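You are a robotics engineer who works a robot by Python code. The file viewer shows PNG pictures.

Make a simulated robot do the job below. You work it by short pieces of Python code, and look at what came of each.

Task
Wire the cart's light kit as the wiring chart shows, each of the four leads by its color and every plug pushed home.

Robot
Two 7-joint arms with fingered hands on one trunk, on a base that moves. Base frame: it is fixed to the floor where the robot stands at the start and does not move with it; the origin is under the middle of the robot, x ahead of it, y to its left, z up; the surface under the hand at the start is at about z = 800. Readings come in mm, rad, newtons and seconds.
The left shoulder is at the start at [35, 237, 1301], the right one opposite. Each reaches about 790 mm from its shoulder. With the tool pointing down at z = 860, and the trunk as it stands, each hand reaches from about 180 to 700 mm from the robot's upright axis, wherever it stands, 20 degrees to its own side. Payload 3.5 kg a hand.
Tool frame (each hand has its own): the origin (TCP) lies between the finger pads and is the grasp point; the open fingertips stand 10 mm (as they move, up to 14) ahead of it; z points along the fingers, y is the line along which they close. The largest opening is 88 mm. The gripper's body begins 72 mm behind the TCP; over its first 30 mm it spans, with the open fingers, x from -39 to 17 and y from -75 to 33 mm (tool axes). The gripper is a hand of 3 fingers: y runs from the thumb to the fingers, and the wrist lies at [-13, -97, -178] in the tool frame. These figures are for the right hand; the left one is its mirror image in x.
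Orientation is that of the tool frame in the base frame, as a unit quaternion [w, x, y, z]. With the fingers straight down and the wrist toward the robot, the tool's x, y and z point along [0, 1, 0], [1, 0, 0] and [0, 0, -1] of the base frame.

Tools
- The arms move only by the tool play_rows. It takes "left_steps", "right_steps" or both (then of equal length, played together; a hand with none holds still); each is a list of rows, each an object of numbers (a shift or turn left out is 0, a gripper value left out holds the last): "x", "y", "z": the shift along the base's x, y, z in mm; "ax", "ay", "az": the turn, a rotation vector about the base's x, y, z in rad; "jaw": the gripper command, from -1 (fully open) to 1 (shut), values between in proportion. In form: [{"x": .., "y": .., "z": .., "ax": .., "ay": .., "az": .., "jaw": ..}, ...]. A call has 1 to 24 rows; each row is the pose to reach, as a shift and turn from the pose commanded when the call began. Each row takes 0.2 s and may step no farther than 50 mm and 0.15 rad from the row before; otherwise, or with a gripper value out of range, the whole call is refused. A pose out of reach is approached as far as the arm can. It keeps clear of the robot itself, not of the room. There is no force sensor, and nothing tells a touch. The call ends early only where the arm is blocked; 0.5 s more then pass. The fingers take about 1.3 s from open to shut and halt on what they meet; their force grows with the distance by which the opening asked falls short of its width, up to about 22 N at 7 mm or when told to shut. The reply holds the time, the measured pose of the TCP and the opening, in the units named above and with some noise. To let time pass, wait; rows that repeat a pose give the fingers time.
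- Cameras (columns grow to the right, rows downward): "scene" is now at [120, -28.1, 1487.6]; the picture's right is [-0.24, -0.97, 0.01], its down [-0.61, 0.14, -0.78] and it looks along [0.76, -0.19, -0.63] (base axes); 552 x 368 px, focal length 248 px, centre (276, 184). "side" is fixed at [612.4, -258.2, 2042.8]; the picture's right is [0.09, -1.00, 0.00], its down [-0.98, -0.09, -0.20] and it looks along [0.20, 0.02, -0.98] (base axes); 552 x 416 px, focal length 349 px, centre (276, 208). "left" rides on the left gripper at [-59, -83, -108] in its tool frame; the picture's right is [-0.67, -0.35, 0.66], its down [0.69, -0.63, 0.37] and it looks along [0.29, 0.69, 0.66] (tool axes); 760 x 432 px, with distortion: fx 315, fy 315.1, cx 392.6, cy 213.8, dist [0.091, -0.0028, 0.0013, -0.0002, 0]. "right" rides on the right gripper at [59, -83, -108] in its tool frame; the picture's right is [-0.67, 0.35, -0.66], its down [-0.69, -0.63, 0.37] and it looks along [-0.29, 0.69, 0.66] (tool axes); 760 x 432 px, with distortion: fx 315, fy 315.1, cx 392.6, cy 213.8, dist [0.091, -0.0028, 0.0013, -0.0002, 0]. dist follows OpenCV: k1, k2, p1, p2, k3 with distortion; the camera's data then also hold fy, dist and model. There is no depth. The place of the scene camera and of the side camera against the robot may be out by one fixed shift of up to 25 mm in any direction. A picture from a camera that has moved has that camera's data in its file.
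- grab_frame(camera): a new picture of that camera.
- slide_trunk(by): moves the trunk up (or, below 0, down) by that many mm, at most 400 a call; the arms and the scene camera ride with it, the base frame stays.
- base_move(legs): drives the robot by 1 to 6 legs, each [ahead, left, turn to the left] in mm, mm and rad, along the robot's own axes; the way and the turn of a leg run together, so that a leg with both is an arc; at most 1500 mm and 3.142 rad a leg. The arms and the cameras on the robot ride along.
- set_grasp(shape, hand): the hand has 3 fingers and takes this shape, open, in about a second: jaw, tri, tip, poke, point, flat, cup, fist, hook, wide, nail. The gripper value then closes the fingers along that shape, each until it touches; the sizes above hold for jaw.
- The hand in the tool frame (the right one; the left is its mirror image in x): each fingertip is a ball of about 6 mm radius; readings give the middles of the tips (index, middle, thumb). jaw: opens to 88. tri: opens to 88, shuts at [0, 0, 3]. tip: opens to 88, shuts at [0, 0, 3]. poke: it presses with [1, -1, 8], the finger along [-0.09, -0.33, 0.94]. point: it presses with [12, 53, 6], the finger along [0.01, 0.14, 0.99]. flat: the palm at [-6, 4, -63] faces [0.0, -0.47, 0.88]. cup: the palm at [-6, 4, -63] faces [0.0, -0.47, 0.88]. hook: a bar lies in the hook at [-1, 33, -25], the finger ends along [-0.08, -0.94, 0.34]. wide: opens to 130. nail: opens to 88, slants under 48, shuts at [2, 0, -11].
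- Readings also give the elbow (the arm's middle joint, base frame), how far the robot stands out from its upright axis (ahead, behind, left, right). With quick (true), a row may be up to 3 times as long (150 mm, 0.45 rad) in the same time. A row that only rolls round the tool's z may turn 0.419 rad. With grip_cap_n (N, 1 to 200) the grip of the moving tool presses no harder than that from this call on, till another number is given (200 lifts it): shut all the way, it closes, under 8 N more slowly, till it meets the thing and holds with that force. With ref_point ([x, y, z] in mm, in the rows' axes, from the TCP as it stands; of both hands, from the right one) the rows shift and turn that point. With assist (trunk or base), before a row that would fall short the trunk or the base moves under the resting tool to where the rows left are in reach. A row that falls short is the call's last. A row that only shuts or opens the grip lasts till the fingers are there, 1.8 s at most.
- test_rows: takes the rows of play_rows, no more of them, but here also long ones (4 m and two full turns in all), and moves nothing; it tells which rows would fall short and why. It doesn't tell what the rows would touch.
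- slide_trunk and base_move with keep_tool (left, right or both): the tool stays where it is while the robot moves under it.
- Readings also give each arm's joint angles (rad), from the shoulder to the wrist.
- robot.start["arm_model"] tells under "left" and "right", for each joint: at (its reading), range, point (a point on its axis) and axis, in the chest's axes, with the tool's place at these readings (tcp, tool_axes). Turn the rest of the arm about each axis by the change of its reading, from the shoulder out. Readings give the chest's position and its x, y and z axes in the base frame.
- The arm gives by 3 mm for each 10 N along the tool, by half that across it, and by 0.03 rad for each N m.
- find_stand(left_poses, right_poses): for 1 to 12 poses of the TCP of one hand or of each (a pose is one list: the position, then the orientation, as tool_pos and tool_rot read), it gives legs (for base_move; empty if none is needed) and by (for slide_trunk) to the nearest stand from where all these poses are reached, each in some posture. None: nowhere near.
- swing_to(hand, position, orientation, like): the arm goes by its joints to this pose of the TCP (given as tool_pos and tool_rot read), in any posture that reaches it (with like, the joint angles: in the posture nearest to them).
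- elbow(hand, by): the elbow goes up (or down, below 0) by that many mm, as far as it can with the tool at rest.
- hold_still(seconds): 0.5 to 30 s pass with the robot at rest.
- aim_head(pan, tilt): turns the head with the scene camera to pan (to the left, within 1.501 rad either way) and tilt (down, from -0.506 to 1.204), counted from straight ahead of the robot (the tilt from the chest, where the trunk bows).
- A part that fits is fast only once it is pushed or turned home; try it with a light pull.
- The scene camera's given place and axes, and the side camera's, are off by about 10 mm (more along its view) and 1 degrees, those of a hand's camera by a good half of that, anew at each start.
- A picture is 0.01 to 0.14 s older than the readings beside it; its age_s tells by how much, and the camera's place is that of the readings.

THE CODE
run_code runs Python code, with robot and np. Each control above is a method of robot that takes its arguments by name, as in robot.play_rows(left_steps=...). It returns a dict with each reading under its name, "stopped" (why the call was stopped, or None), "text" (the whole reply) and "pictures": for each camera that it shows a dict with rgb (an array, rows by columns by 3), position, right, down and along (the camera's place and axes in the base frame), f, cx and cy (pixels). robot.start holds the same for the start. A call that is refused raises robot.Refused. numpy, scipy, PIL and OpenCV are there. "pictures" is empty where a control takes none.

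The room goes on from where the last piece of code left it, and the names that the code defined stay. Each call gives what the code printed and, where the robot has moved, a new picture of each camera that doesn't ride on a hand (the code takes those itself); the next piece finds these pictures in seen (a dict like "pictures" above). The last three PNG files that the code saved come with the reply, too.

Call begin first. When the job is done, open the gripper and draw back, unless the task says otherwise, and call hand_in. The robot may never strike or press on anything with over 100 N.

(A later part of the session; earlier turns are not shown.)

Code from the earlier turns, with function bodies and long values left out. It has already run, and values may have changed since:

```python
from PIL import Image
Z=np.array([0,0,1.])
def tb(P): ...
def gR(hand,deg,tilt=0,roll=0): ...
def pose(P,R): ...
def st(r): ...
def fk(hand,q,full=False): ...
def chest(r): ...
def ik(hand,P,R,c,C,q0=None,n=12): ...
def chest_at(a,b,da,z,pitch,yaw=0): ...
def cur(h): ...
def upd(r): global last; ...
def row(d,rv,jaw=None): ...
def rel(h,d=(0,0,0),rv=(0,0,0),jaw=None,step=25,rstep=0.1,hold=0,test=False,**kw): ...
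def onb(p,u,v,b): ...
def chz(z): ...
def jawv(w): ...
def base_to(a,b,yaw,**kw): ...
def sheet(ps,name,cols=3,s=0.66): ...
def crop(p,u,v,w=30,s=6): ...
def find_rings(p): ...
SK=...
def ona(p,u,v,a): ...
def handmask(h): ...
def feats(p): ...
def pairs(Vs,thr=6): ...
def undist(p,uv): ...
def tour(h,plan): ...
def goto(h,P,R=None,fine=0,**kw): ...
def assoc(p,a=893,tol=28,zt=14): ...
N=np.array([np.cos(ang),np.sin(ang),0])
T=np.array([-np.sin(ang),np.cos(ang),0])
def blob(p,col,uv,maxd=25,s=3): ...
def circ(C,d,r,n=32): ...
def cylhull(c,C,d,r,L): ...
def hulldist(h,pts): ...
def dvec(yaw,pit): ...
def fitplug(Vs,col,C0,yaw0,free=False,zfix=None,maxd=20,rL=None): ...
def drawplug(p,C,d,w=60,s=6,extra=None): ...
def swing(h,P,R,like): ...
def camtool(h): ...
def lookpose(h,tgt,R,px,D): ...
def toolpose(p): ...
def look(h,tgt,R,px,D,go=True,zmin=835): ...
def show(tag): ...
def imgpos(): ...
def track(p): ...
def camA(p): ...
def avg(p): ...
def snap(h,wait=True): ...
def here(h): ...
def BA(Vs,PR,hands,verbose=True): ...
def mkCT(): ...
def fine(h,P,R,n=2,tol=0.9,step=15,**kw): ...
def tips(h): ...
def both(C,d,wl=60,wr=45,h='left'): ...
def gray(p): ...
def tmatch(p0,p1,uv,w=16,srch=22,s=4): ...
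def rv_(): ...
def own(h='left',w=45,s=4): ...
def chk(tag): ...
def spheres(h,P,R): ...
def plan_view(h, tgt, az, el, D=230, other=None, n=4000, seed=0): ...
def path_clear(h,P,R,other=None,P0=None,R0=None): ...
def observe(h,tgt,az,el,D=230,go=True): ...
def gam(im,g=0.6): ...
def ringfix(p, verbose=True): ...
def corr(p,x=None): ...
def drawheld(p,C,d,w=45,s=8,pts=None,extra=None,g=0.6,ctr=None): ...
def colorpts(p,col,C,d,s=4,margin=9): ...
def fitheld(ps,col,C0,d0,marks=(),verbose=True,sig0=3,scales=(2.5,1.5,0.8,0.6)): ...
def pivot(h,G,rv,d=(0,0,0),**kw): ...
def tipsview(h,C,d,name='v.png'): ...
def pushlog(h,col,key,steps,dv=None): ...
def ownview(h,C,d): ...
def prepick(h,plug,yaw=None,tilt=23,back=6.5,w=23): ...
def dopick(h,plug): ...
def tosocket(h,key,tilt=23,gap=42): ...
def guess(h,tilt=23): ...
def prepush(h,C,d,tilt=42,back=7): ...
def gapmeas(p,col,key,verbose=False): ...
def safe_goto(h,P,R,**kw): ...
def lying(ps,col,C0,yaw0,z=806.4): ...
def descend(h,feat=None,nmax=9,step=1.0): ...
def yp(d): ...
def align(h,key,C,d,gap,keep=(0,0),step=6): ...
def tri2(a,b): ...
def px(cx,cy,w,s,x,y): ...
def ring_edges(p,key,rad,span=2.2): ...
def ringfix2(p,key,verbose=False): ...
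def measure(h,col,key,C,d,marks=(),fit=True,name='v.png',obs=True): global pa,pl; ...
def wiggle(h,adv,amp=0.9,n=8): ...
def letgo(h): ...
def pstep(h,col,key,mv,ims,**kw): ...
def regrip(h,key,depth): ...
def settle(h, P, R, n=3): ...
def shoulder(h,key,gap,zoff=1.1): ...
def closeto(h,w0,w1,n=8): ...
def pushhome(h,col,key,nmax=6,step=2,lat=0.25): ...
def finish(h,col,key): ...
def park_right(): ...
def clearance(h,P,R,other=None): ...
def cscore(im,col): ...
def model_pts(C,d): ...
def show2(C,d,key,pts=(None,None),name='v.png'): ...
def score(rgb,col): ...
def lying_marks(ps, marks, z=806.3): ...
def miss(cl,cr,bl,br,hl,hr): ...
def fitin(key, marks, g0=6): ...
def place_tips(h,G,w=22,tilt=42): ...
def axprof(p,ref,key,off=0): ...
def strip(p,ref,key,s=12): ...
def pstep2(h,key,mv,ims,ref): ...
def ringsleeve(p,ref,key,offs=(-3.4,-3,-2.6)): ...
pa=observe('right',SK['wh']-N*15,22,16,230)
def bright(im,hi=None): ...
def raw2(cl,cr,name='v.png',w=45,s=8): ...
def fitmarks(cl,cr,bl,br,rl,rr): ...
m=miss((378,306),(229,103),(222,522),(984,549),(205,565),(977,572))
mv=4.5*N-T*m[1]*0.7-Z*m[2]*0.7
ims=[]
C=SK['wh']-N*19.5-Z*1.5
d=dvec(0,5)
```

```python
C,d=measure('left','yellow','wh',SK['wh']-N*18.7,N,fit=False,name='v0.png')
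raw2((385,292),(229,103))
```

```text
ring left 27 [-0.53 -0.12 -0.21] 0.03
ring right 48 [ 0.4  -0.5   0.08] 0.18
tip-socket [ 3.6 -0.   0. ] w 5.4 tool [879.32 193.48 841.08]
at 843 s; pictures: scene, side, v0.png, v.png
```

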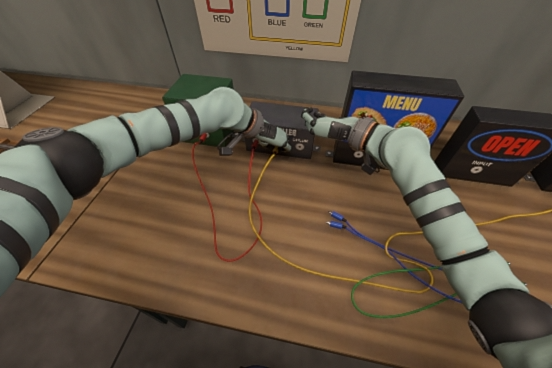

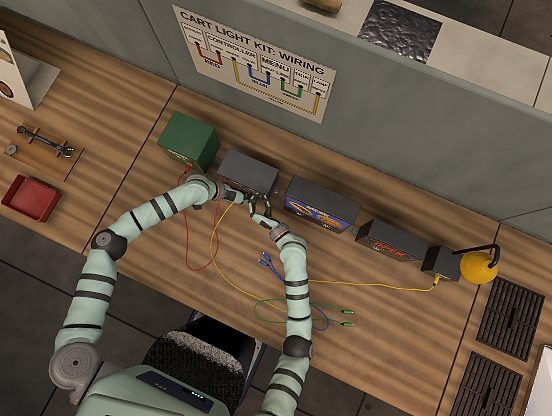

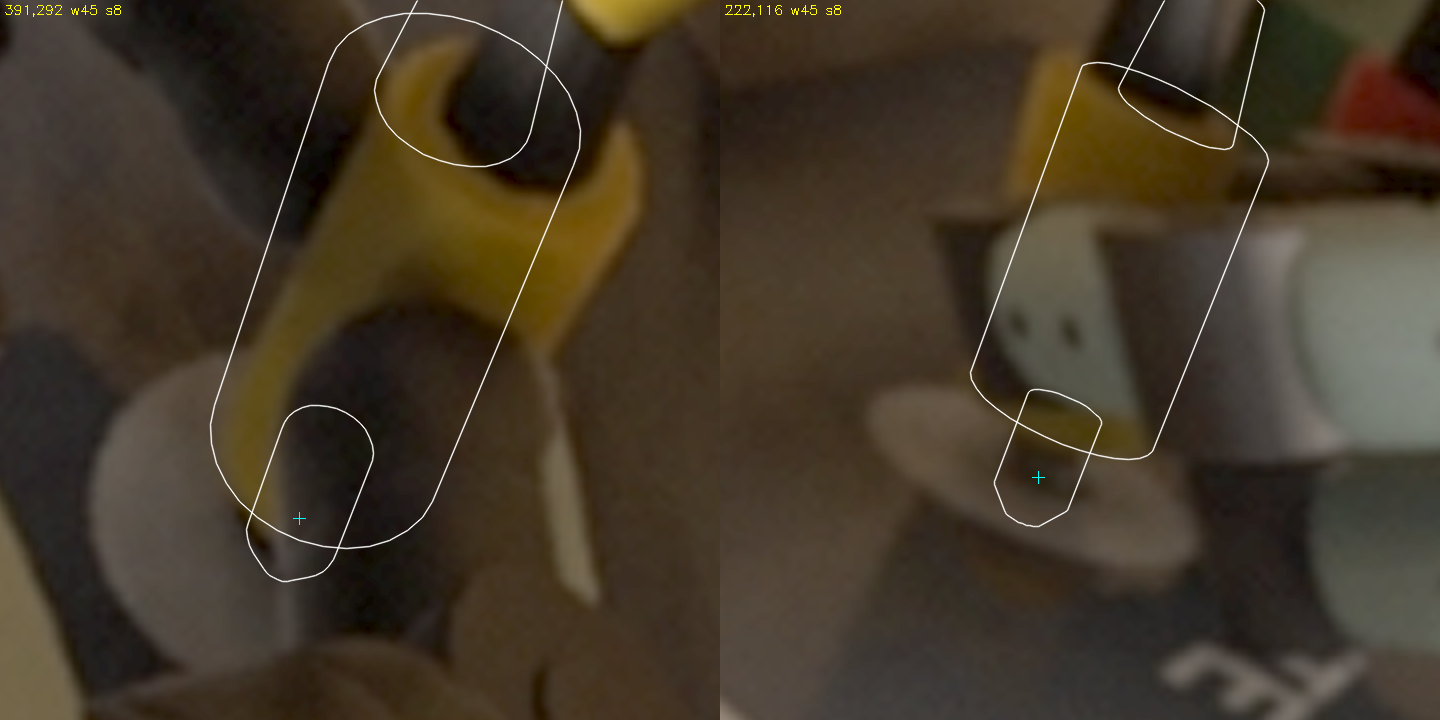

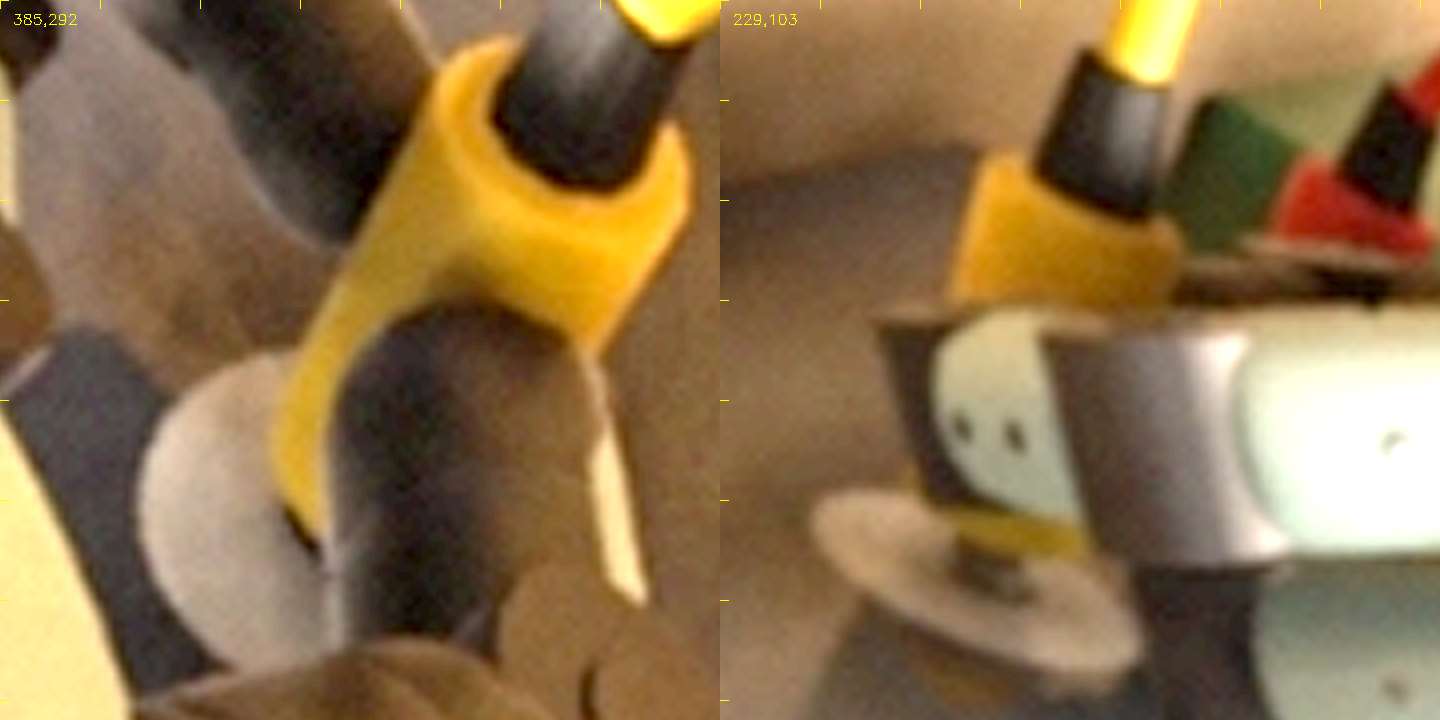

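```python
C,d=fitin('wh',[(0,'rear',px(385,292,45,8,565,130)),(1,'rear',px(229,103,45,8,1088,195))],6.5)
print(tb(C-SK['wh']))
```

```text
gap,yaw,pitch [ 6.16 -3.01  5.01] [ 0.2  -0.16  0.19  0.13 -0.34]
[-18.56   1.03  -1.72]
at 843 s; pictures: none, as the robot has not moved
```

```python
ims=[]
pstep('left','yellow','wh',1.7*Z-1.0*T,ims)
wiggle('left',1.5,amp=0.8)
pstep('left','yellow','wh',None,ims)
```

```text
gap nan tool [879.35 193.52 841.1 ] w 5.4 [-5.   6.2 -9.3] [ -4.9 -12.  -12. ]
gap nan tool [882.05 193.45 841.68] w 5.7 [ -4.2   6.4 -10.7] [ -4.6 -11.6 -10.9]
at 846 s; pictures: scene, side, v.png
```

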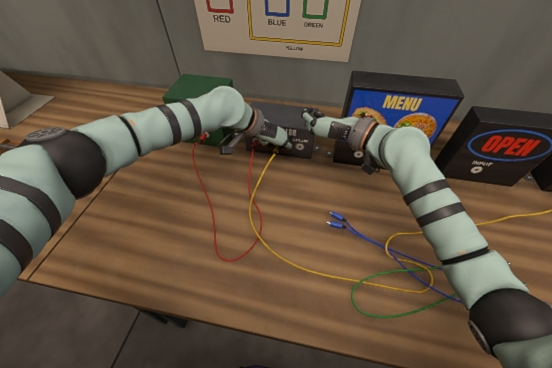

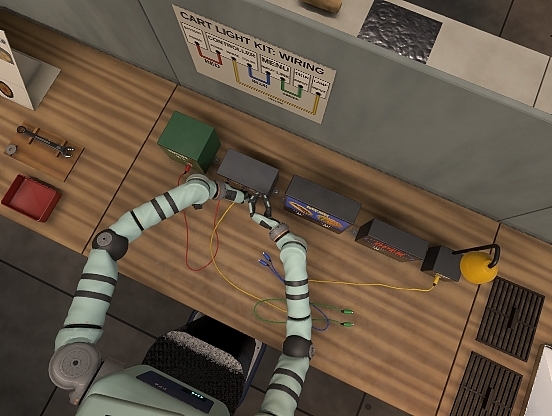

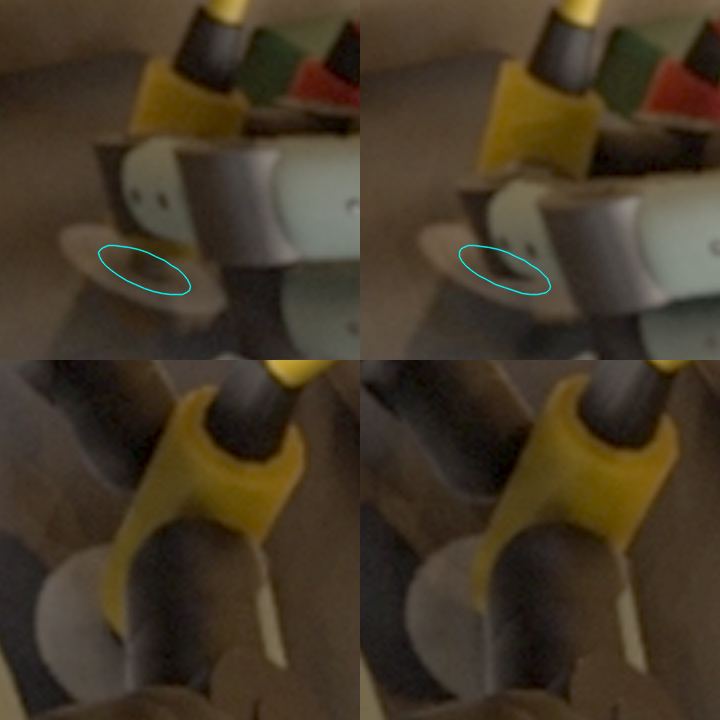

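```python
ims=[]
rel('left',-0.5*N,jaw=1,grip_cap_n=20,hold=2)
pstep('left','yellow','wh',None,ims)
pstep('left','yellow','wh',0.7*Z+1.2*N-0.3*T,ims)
```

```text
gap nan tool [881.85 193.59 841.73] w 4.9 [-3.5  7.3 -9.4] [ -4.6 -11.6 -10.9]
gap nan tool [881.93 193.39 842.03] w 5.1 [-3.5  7.3 -9.4] [ -4.6 -11.6 -10.9]
at 847 s; pictures: scene, side, v.png
```

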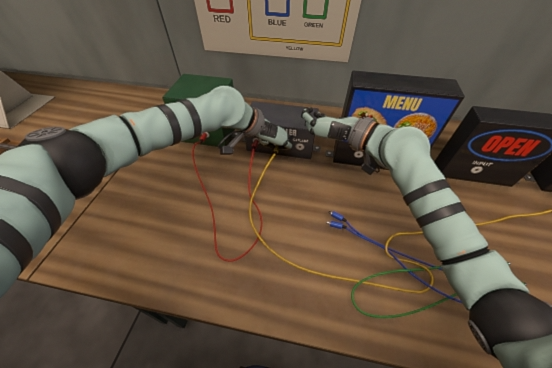

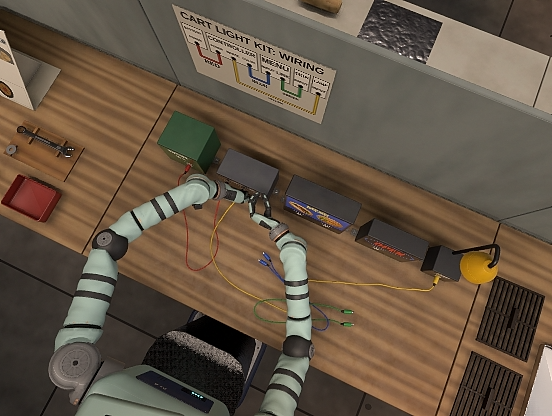

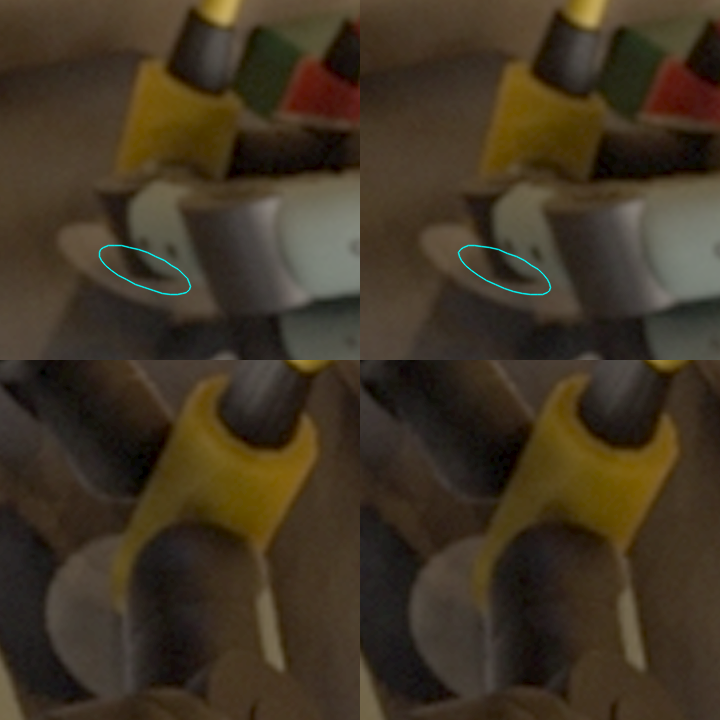

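```python
ims=[]
pstep('left','yellow','wh',-2.0*N+0.6*Z,ims)
pstep('left','yellow','wh',1.2*Z,ims)
C,d=measure('left','yellow','wh',SK['wh']-N*18.7,N,fit=False,name='v0.png')
```

```text
gap nan tool [880.86 193.75 842.51] w 4.4 [-3.5  7.3 -9.4] [ -4.6 -11.6 -10.9]
gap nan tool [880.93 194.52 842.7 ] w 4.3 [-3.5  7.3 -9.4] [ -4.6 -11.6 -10.9]
ring left 28 [-0.82 -1.07 -0.31] 0.08
ring right 36 [ 0.14 -0.61  0.11] 0.2
tip-socket [ 3.6 -0.   0. ] w 4.3 tool [880.08 193.69 843.58]
at 850 s; pictures: scene, side, v.png, v0.png
```

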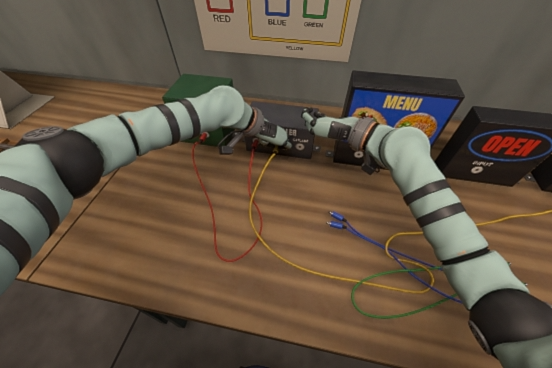

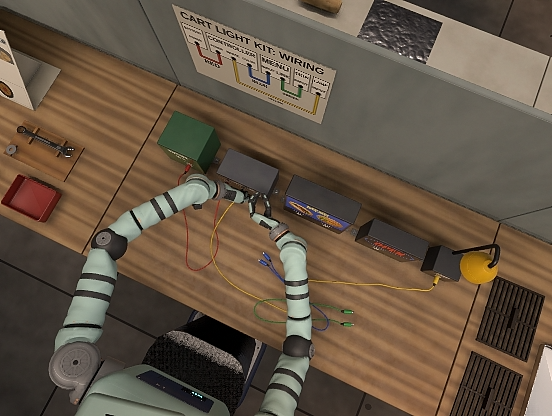

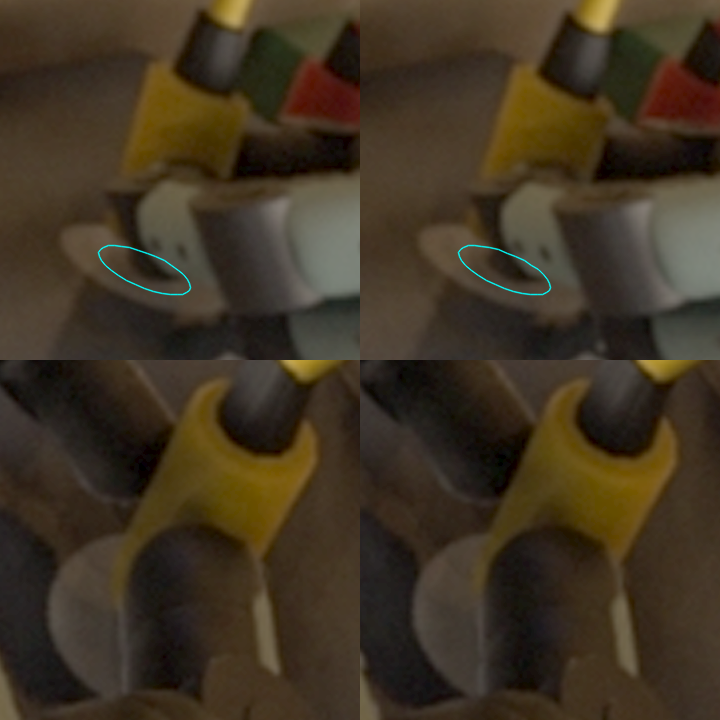

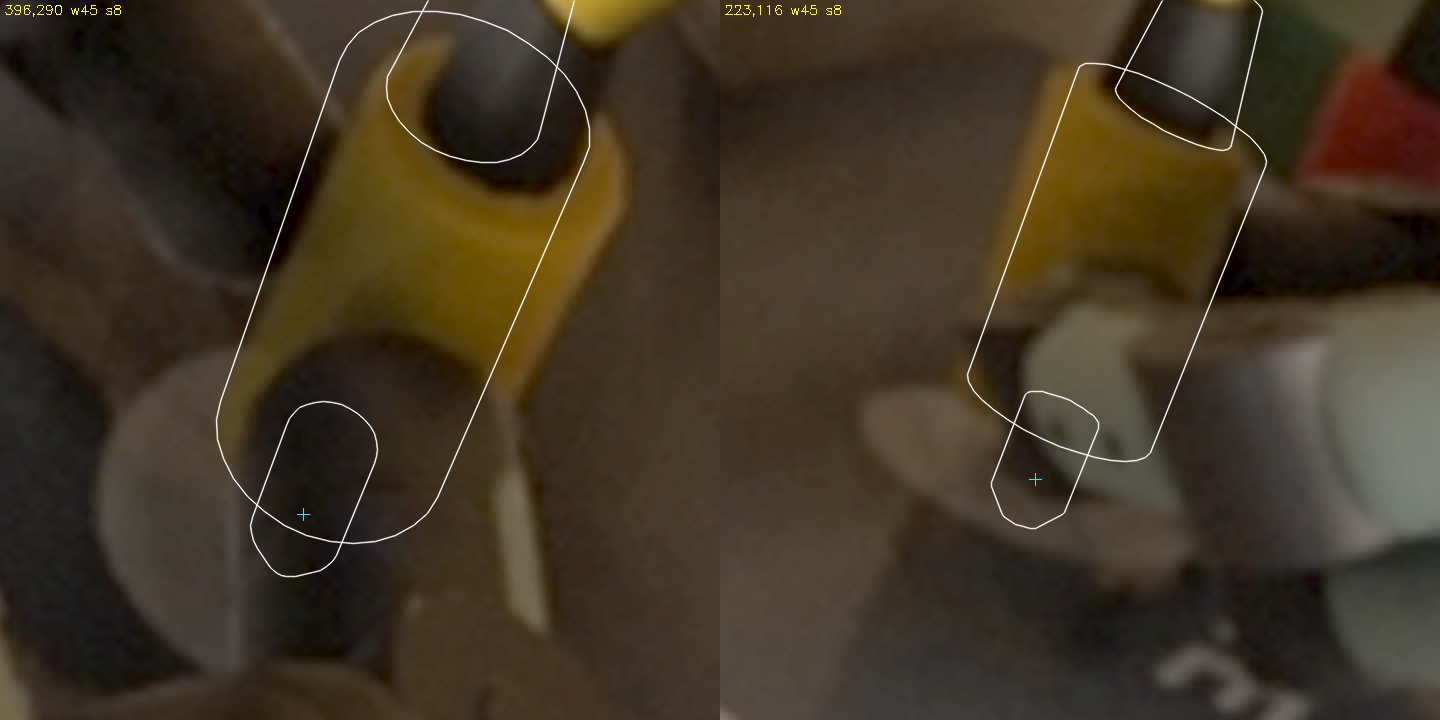

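```python
def wiggle2(h,adv,amp=0.9,n=8):
    rows=[row(adv*(i+1)/n+amp*T*np.sin(2*np.pi*(i+1)/4),np.zeros(3)) for i in range(n)]
    return upd(robot.play_rows(**{h+'_steps':rows+[rows[-1]]}))
ims=[]
wiggle2('left',3.2*N-0.6*T-0.6*Z,1.0)
pstep('left','yellow','wh',None,ims)
```

```text
gap nan tool [882.82 192.86 843.35] w 4.4 [-3.5  7.3 -9.4] [ -2.8 -11.8 -10.8]
at 852 s; pictures: scene, side, v.png
```

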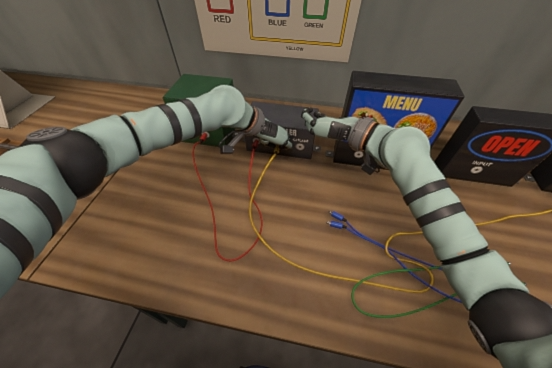

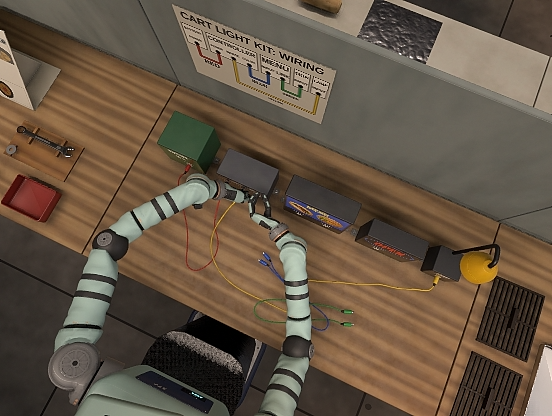

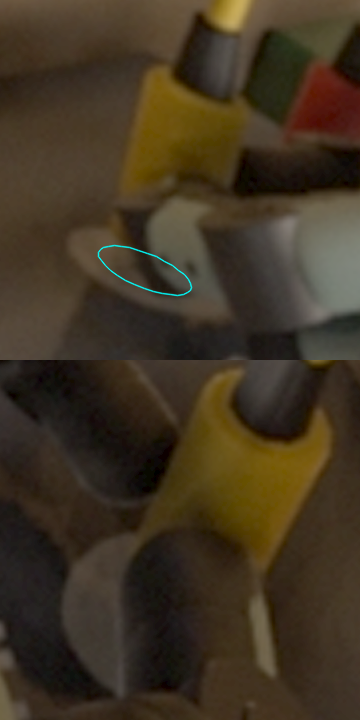

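```python
ims=[]
rel('left',-1.5*N-1.0*Z,step=0.8,hold=2)
rel('left',jaw=1,grip_cap_n=4,hold=2)
pstep('left','yellow','wh',None,ims)
closeto('left',6,14,6)
pstep('left','yellow','wh',None,ims)
```

```text
gap nan tool [881.5  192.52 842.33] w 5.0 [-3.5  7.3 -9.4] [ -0.5 -13.9 -12.3]
gap nan tool [882.3  191.67 842.88] w 13.7 [-1.4 13.5 -9.6] [ -1.7 -12.2 -10.7]
at 856 s; pictures: scene, side, v.png
```

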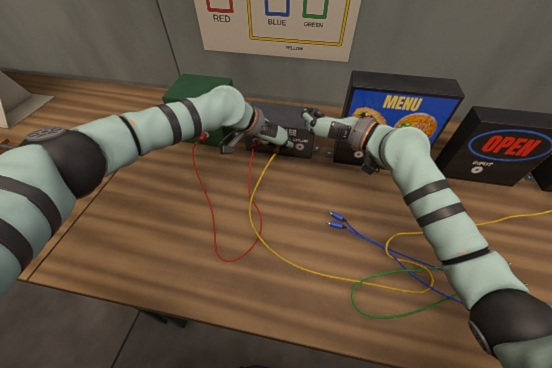

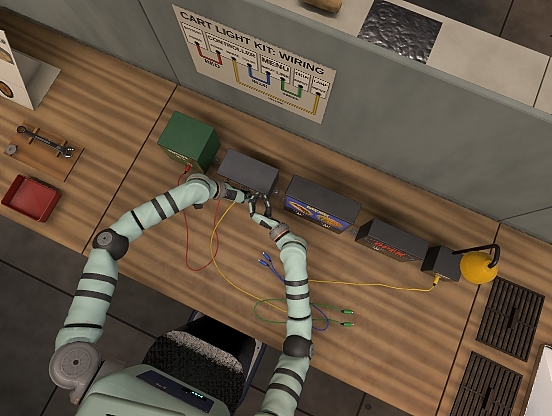

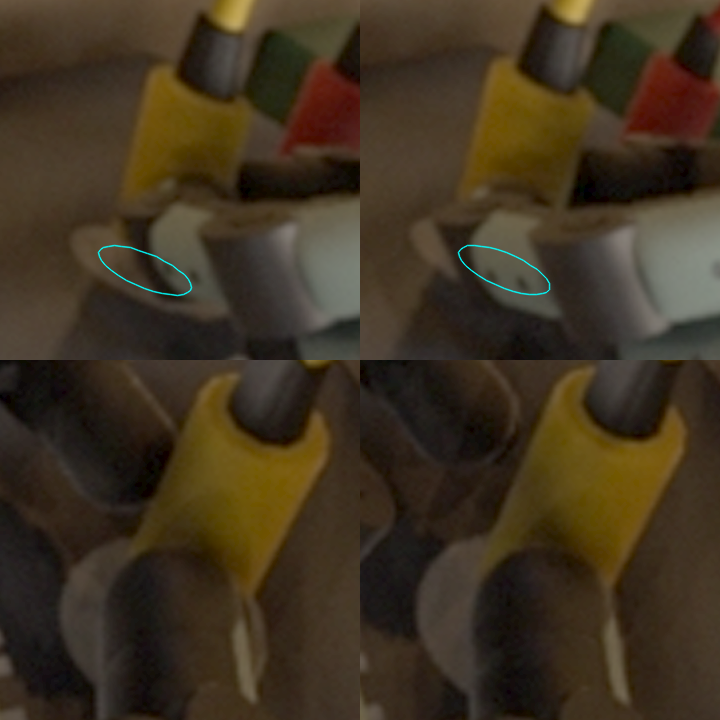

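```python
rel('left',jaw=jawv(26),grip_cap_n=200);rel('left',jaw=jawv(26),hold=2)
rel('left',-10*N+10*Z+1.5*T,step=5,hold=1);rel('left',-34*N+20*Z)
C,d=measure('left','yellow','wh',SK['wh']-N*18.2-Z*1.5,dvec(-2,5))
print(gapmeas(pa,'yellow','wh',True))
Image.fromarray(strip(pa,pa,'wh')).save('v0.png')
```

```text
ring: few edges 10
ring right 60 [ 0.84 -0.68  0.42] 0.05
held [872.71 195.13 843.97] yaw,pitch [0.86 4.11] tip [894.95 195.46 845.57] sd [0.25 0.15 0.12 1.16 0.97]
tip-socket [4.65 0.29 0.44] w 25.4 tool [839.34 193.37 873.  ]
[5.9 5.5 5.2 4.9 4.7]
5.200000000000001
at 860 s; pictures: scene, side, v.png, v0.png
```

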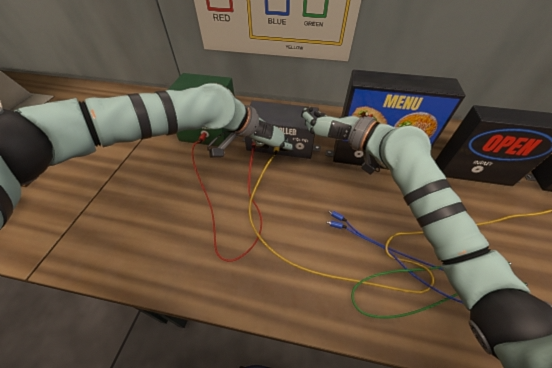

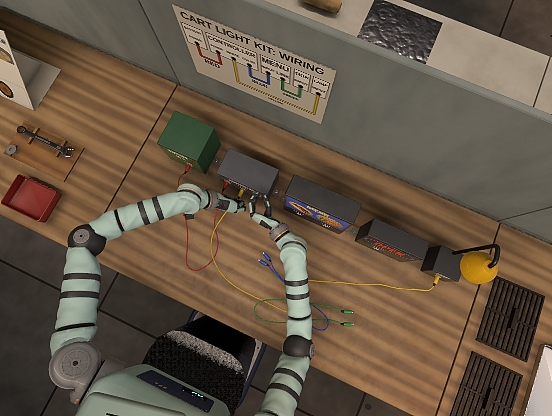

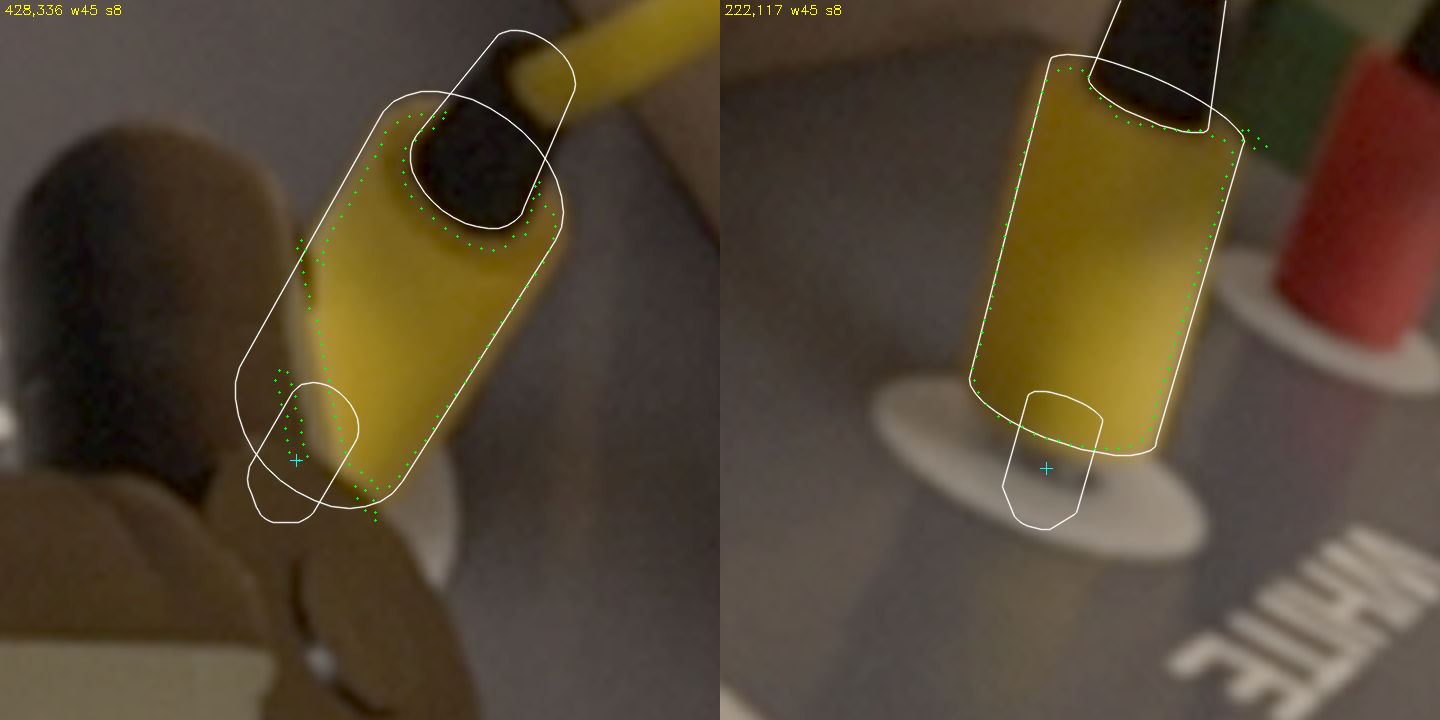

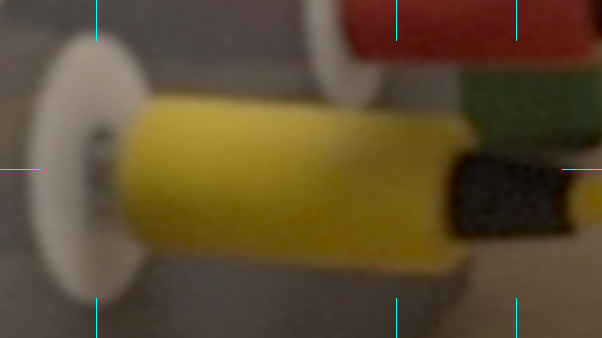

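```python
pRef=pa
place_tips('left',C-d*6.5+Z*0.5,w=20)
ims=[];pstep2('left','wh',None,ims,pRef)
print('axis z',(C-d*6.5)[2],'view el',np.degrees(np.arcsin((lambda v:v[2]/np.linalg.norm(v))(corr(pRef)['position']-SK['wh']))))
```

```text
errors [array([-0.98,  0.74,  1.32]), array([-1.45, -0.46,  0.75]), array([-2.41,  0.78,  2.04]), array([-1.71,  0.46,  0.86])] now [-0.54 -0.42 -0.6 ]
tool [864.24 193.81 845.46] w 20.5 [-0.2 14.9  2.5] [ -0.7 -16.4   1.8]
axis z 843.5028716980569 view el 14.955304206264685
at 867 s; pictures: scene, side, v.png
```

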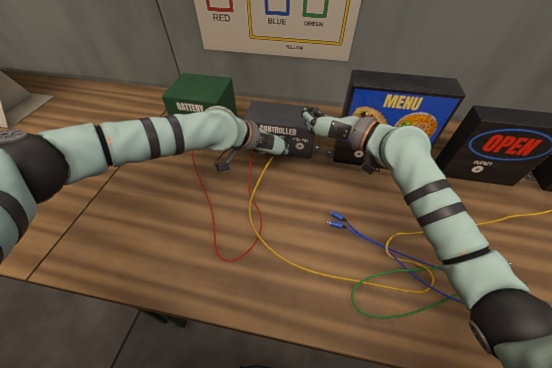

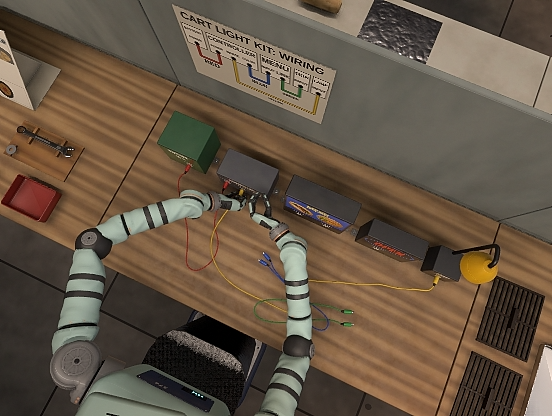

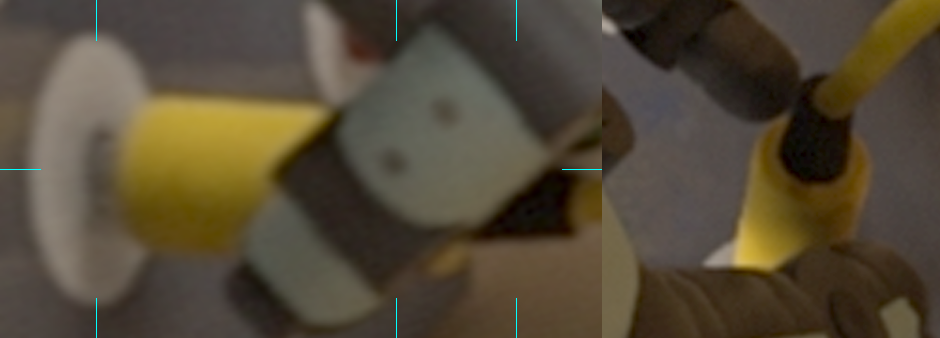

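```python
rel('left',0.7*Z+0.4*T,hold=2)
ims=[];pstep2('left','wh',None,ims,pRef)
closeto('left',20,9.5,5)
pstep2('left','wh',None,ims,pRef)
```

```text
tool [864.25 193.81 845.59] w 20.5 [-0.2 14.9  2.5] [ -0.7 -16.4   1.8]
tool [863.78 193.68 845.01] w 12.9 [-0.6  9.8  2.2] [ -2.1 -10.4   1.1]
at 870 s; pictures: scene, side, v.png
```

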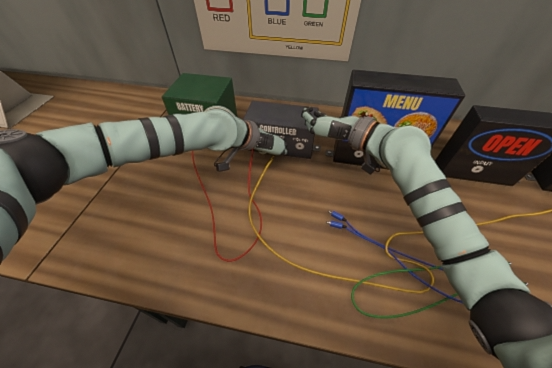

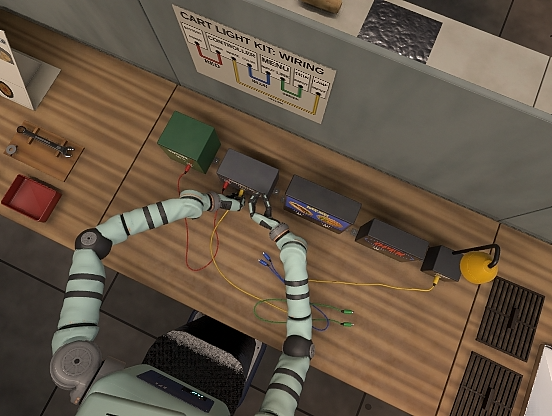

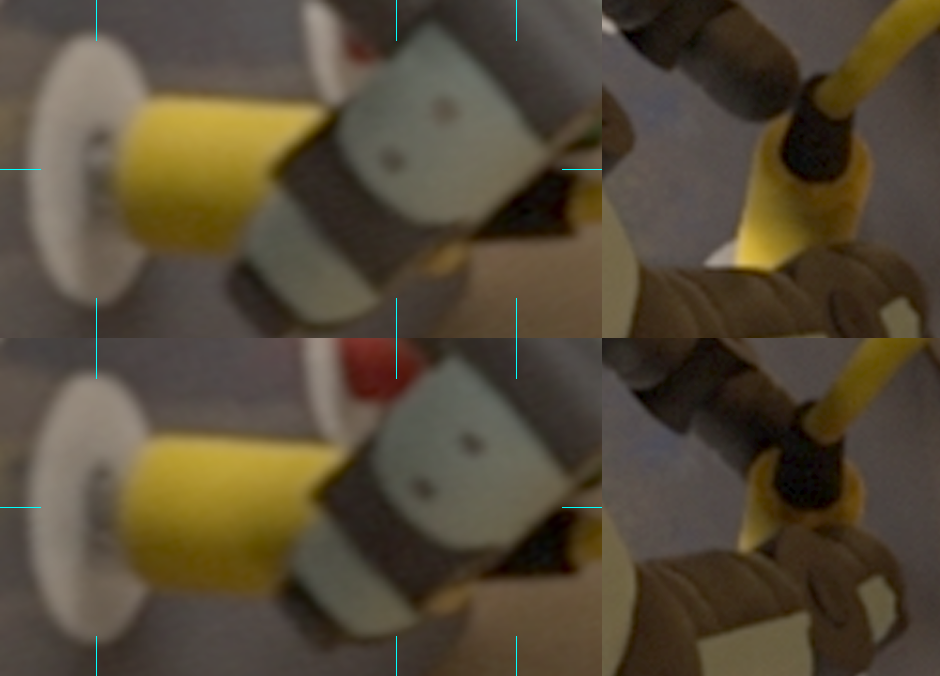

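```python
ims=[];ps_=[]
rel('left',1.6*Z+0.3*N,step=1,hold=2)
closeto('left',5.5,5,1)
ps_.append(pstep2('left','wh',None,ims,pRef))
for i in range(3):
    ps_.append(pstep2('left','wh',2.0*N+0.2*T-0.15*Z,ims,pRef))
for p in ps_: print(ringsleeve(p,pRef,'wh',(3.4,3,2.6)))
```

```text
tool [865.06 194.29 848.46] w 10.2 [-3.1  9.6  3. ] [-2.  -9.7  2.3]
tool [865.23 193.69 847.72] w 10.4 [-1.   9.4  2.8] [-2.  -9.7  2.3]
tool [865.46 193.13 847.43] w 10.3 [-1.   9.4  2.8] [-2.  -9.7  2.3]
tool [865.75 194.71 846.85] w 10.5 [-1.   9.4  2.8] [-2.  -9.7  2.3]
(np.float64(-0.9), np.float64(39.74), np.float64(40.64))
(np.float64(-0.89), np.float64(39.49), np.float64(40.38))
(np.float64(-1.23), np.float64(39.08), np.float64(40.3))
(np.float64(-1.55), np.float64(38.62), np.float64(40.16))
at 877 s; pictures: scene, side, v.png
```

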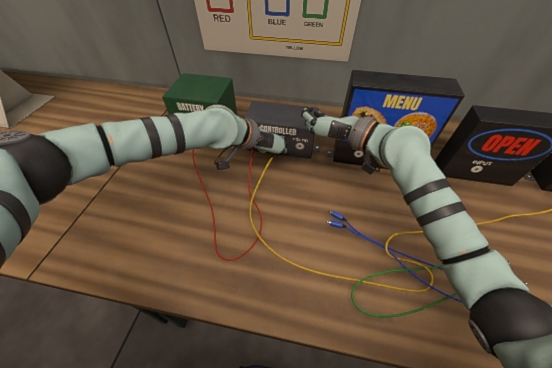

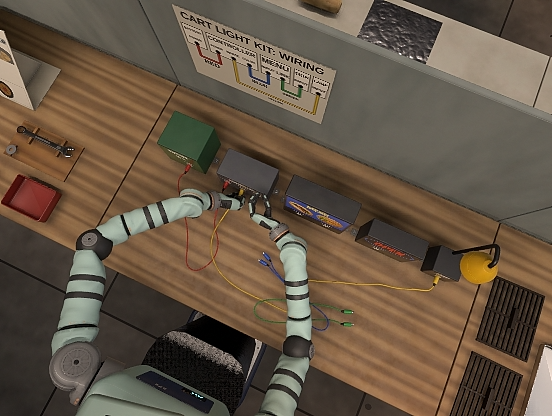

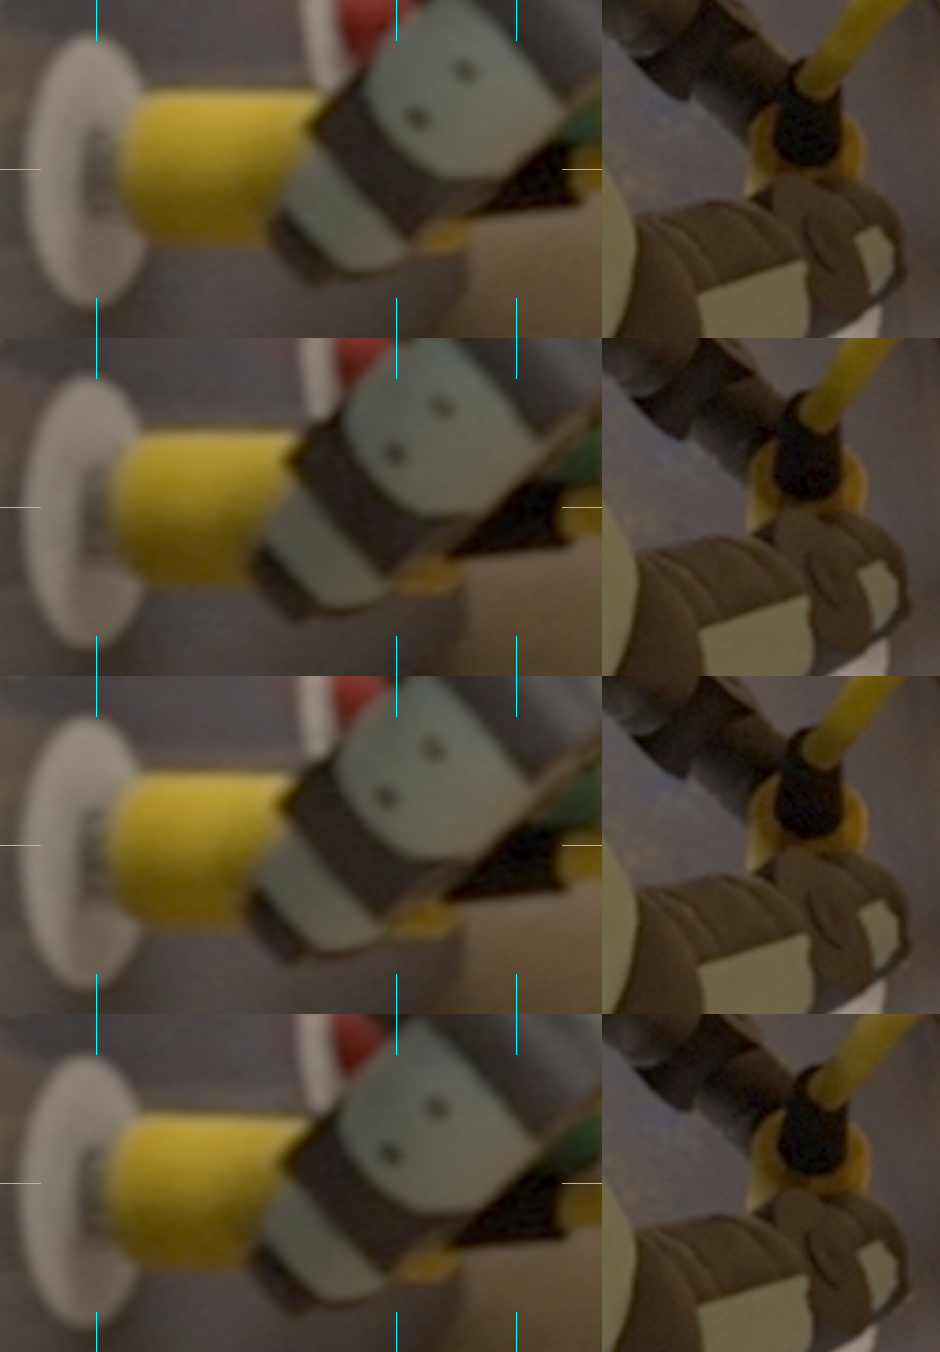

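```python
ims=[];ps_=[]
for i in range(3):
    ps_.append(pstep2('left','wh',1.3*N+0.15*T+0.4*Z*(i<2),ims,pRef))
for p in ps_: print(ringsleeve(p,pRef,'wh',(3.4,3,2.6)))
```

```text
tool [869.21 194.55 847.64] w 10.5 [-1.   9.4  2.8] [-2.  -9.7  2.3]
tool [869.42 194.71 847.2 ] w 10.5 [-1.   9.4  2.8] [-2.  -9.7  2.3]
tool [870.24 195.34 848.  ] w 10.5 [-1.8  8.6  3.8] [-2.  -9.7  2.3]
(np.float64(-1.57), np.float64(35.97), np.float64(37.54))
(np.float64(-1.48), np.float64(35.28), np.float64(36.77))
(np.float64(-1.75), np.float64(35.19), np.float64(36.94))
at 880 s; pictures: scene, side, v.png
```

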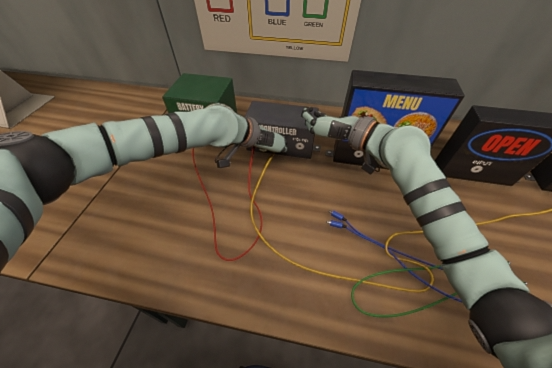

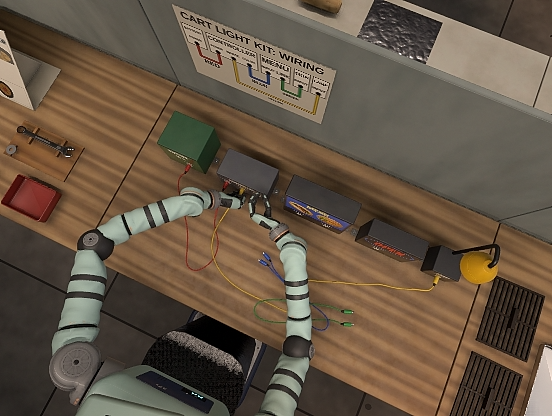

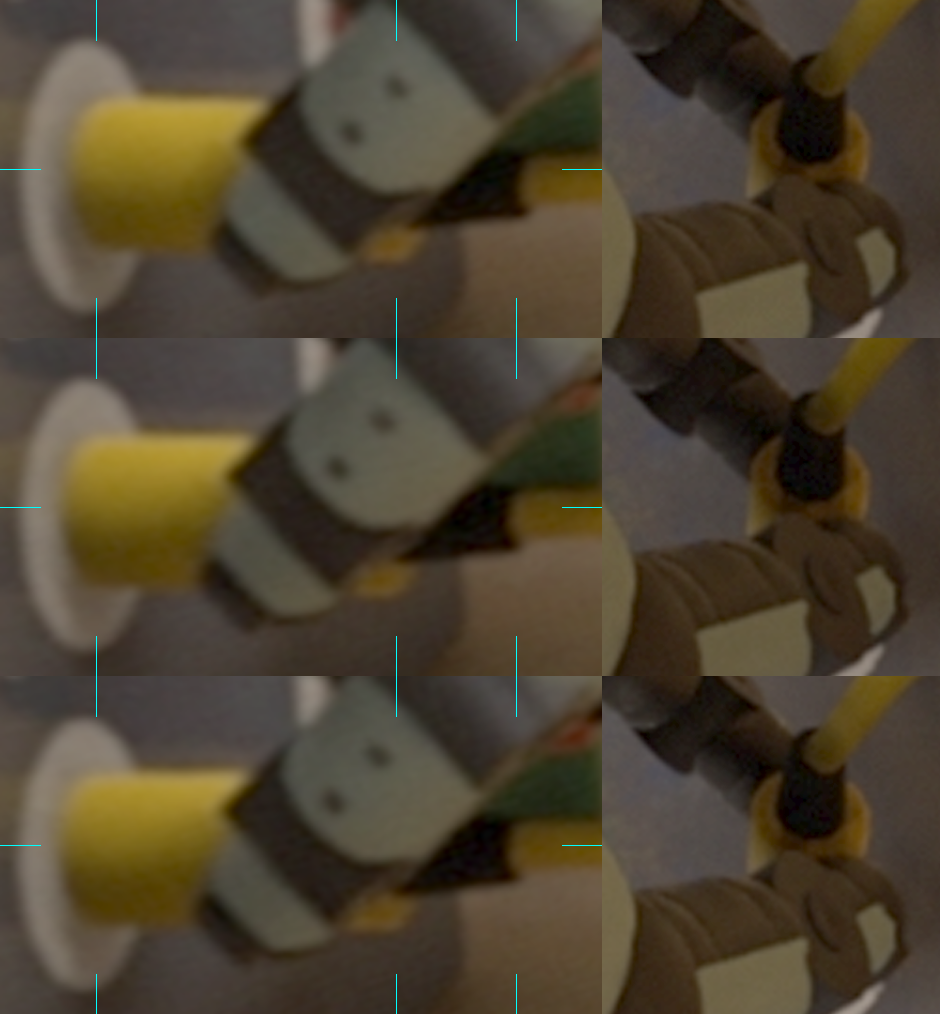

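```python
ims=[];ps_=[]
for i in range(2):
    ps_.append(pstep2('left','wh',1.2*N+0.12*T-0.1*Z,ims,pRef))
for p in ps_: print(ringsleeve(p,pRef,'wh',(3.4,3,2.6)))
```

```text
tool [871.57 195.68 847.37] w 10.8 [-1.8  8.6  3.8] [-2.  -9.7  2.3]
tool [872.08 195.76 847.5 ] w 10.8 [-1.8  8.6  3.8] [-2.  -9.7  2.3]
(np.float64(-1.97), np.float64(35.04), np.float64(37.01))
(np.float64(-1.93), np.float64(35.06), np.float64(36.98))
at 881 s; pictures: scene, side, v.png
```

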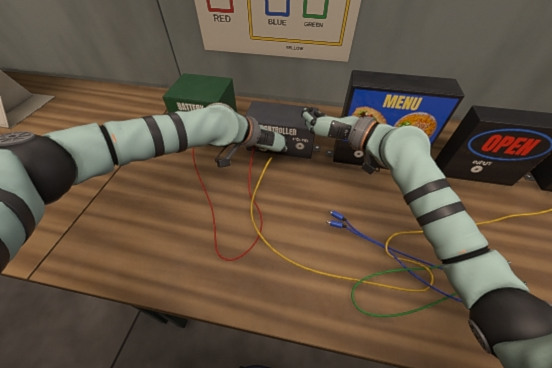

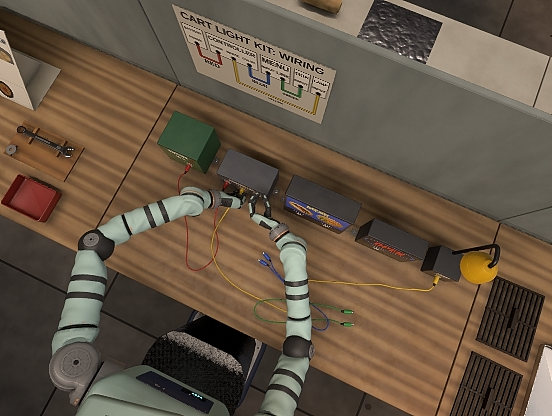

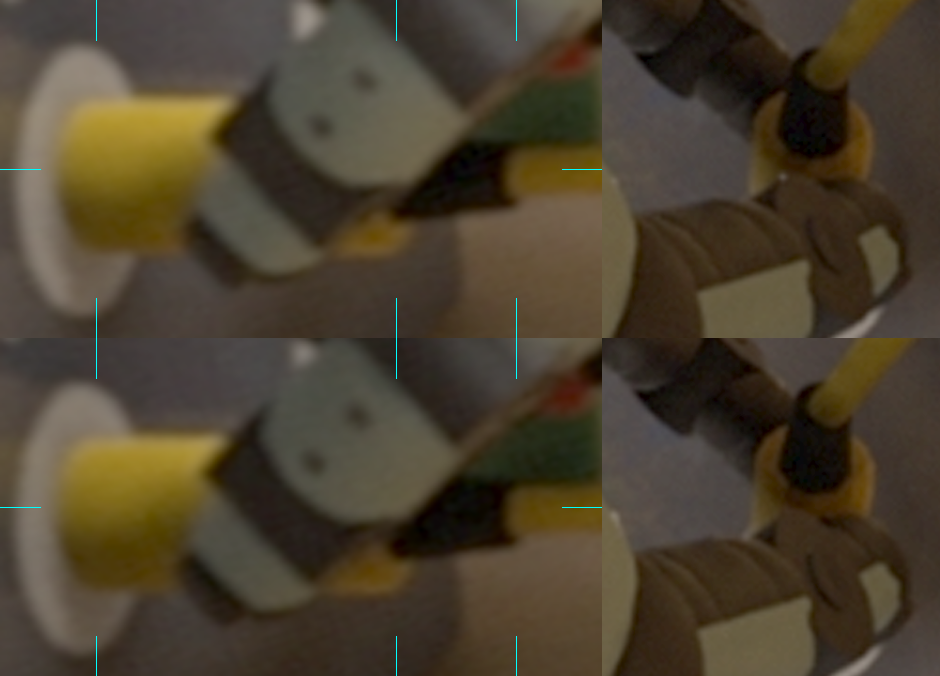

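```python
def release(h,key,ref,back=7.0,pull=2.0,col=None):
    sg=1 if h=='left' else -1;ims=[];ps=[]
    ps.append(pstep2(h,key,-back*N-0.6*sg*T+0.3*Z,ims,ref))
    ps.append(pstep2(h,key,-pull*N,ims,ref))
    rel(h,(pull+4)*N+0.3*sg*T-0.2*Z,step=1.2,hold=2);rel(h,-3.5*N-0.3*sg*T,step=1.5,hold=2)
    rel(h,jaw=jawv(24));rel(h,jaw=jawv(24),hold=1)
    rel(h,-8*N+14*Z,step=6);rel(h,-30*N+30*Z,step=15)
    ps.append(pstep2(h,key,None,ims,ref))
    for p in ps: print(ringsleeve(p,ref,key,(3.4,3,2.6)))
    p=ringfix2(ps[-1],key,True)
    if col: print('gap',gapmeas(p,col,key,True))
    return p
whHome=release('left','wh',pRef,col='yellow')
```

```text
tool [870.29 194.51 847.32] w 10.6 [-0.9  9.9  2.7] [  0.4 -10.4   1.7]
tool [870.24 194.32 847.52] w 9.5 [-2.7  9.3  3.3] [  0.1 -11.6   2. ]
tool [830.91 193.86 892.51] w 24.9 [ 0.9 18.1  2.7] [  0.  -17.6   1.9]
(np.float64(-0.88), np.float64(35.01), np.float64(35.9))
(np.float64(-1.08), np.float64(35.12), np.float64(36.2))
(np.float64(-0.85), np.float64(35.23), np.float64(36.08))
ring right 56 [0.96 0.33 0.56] 0.03
[1.3 1.3 1.4 1.5 1.5]
gap 1.4000000000000004
at 892 s; pictures: scene, side, v.png
```

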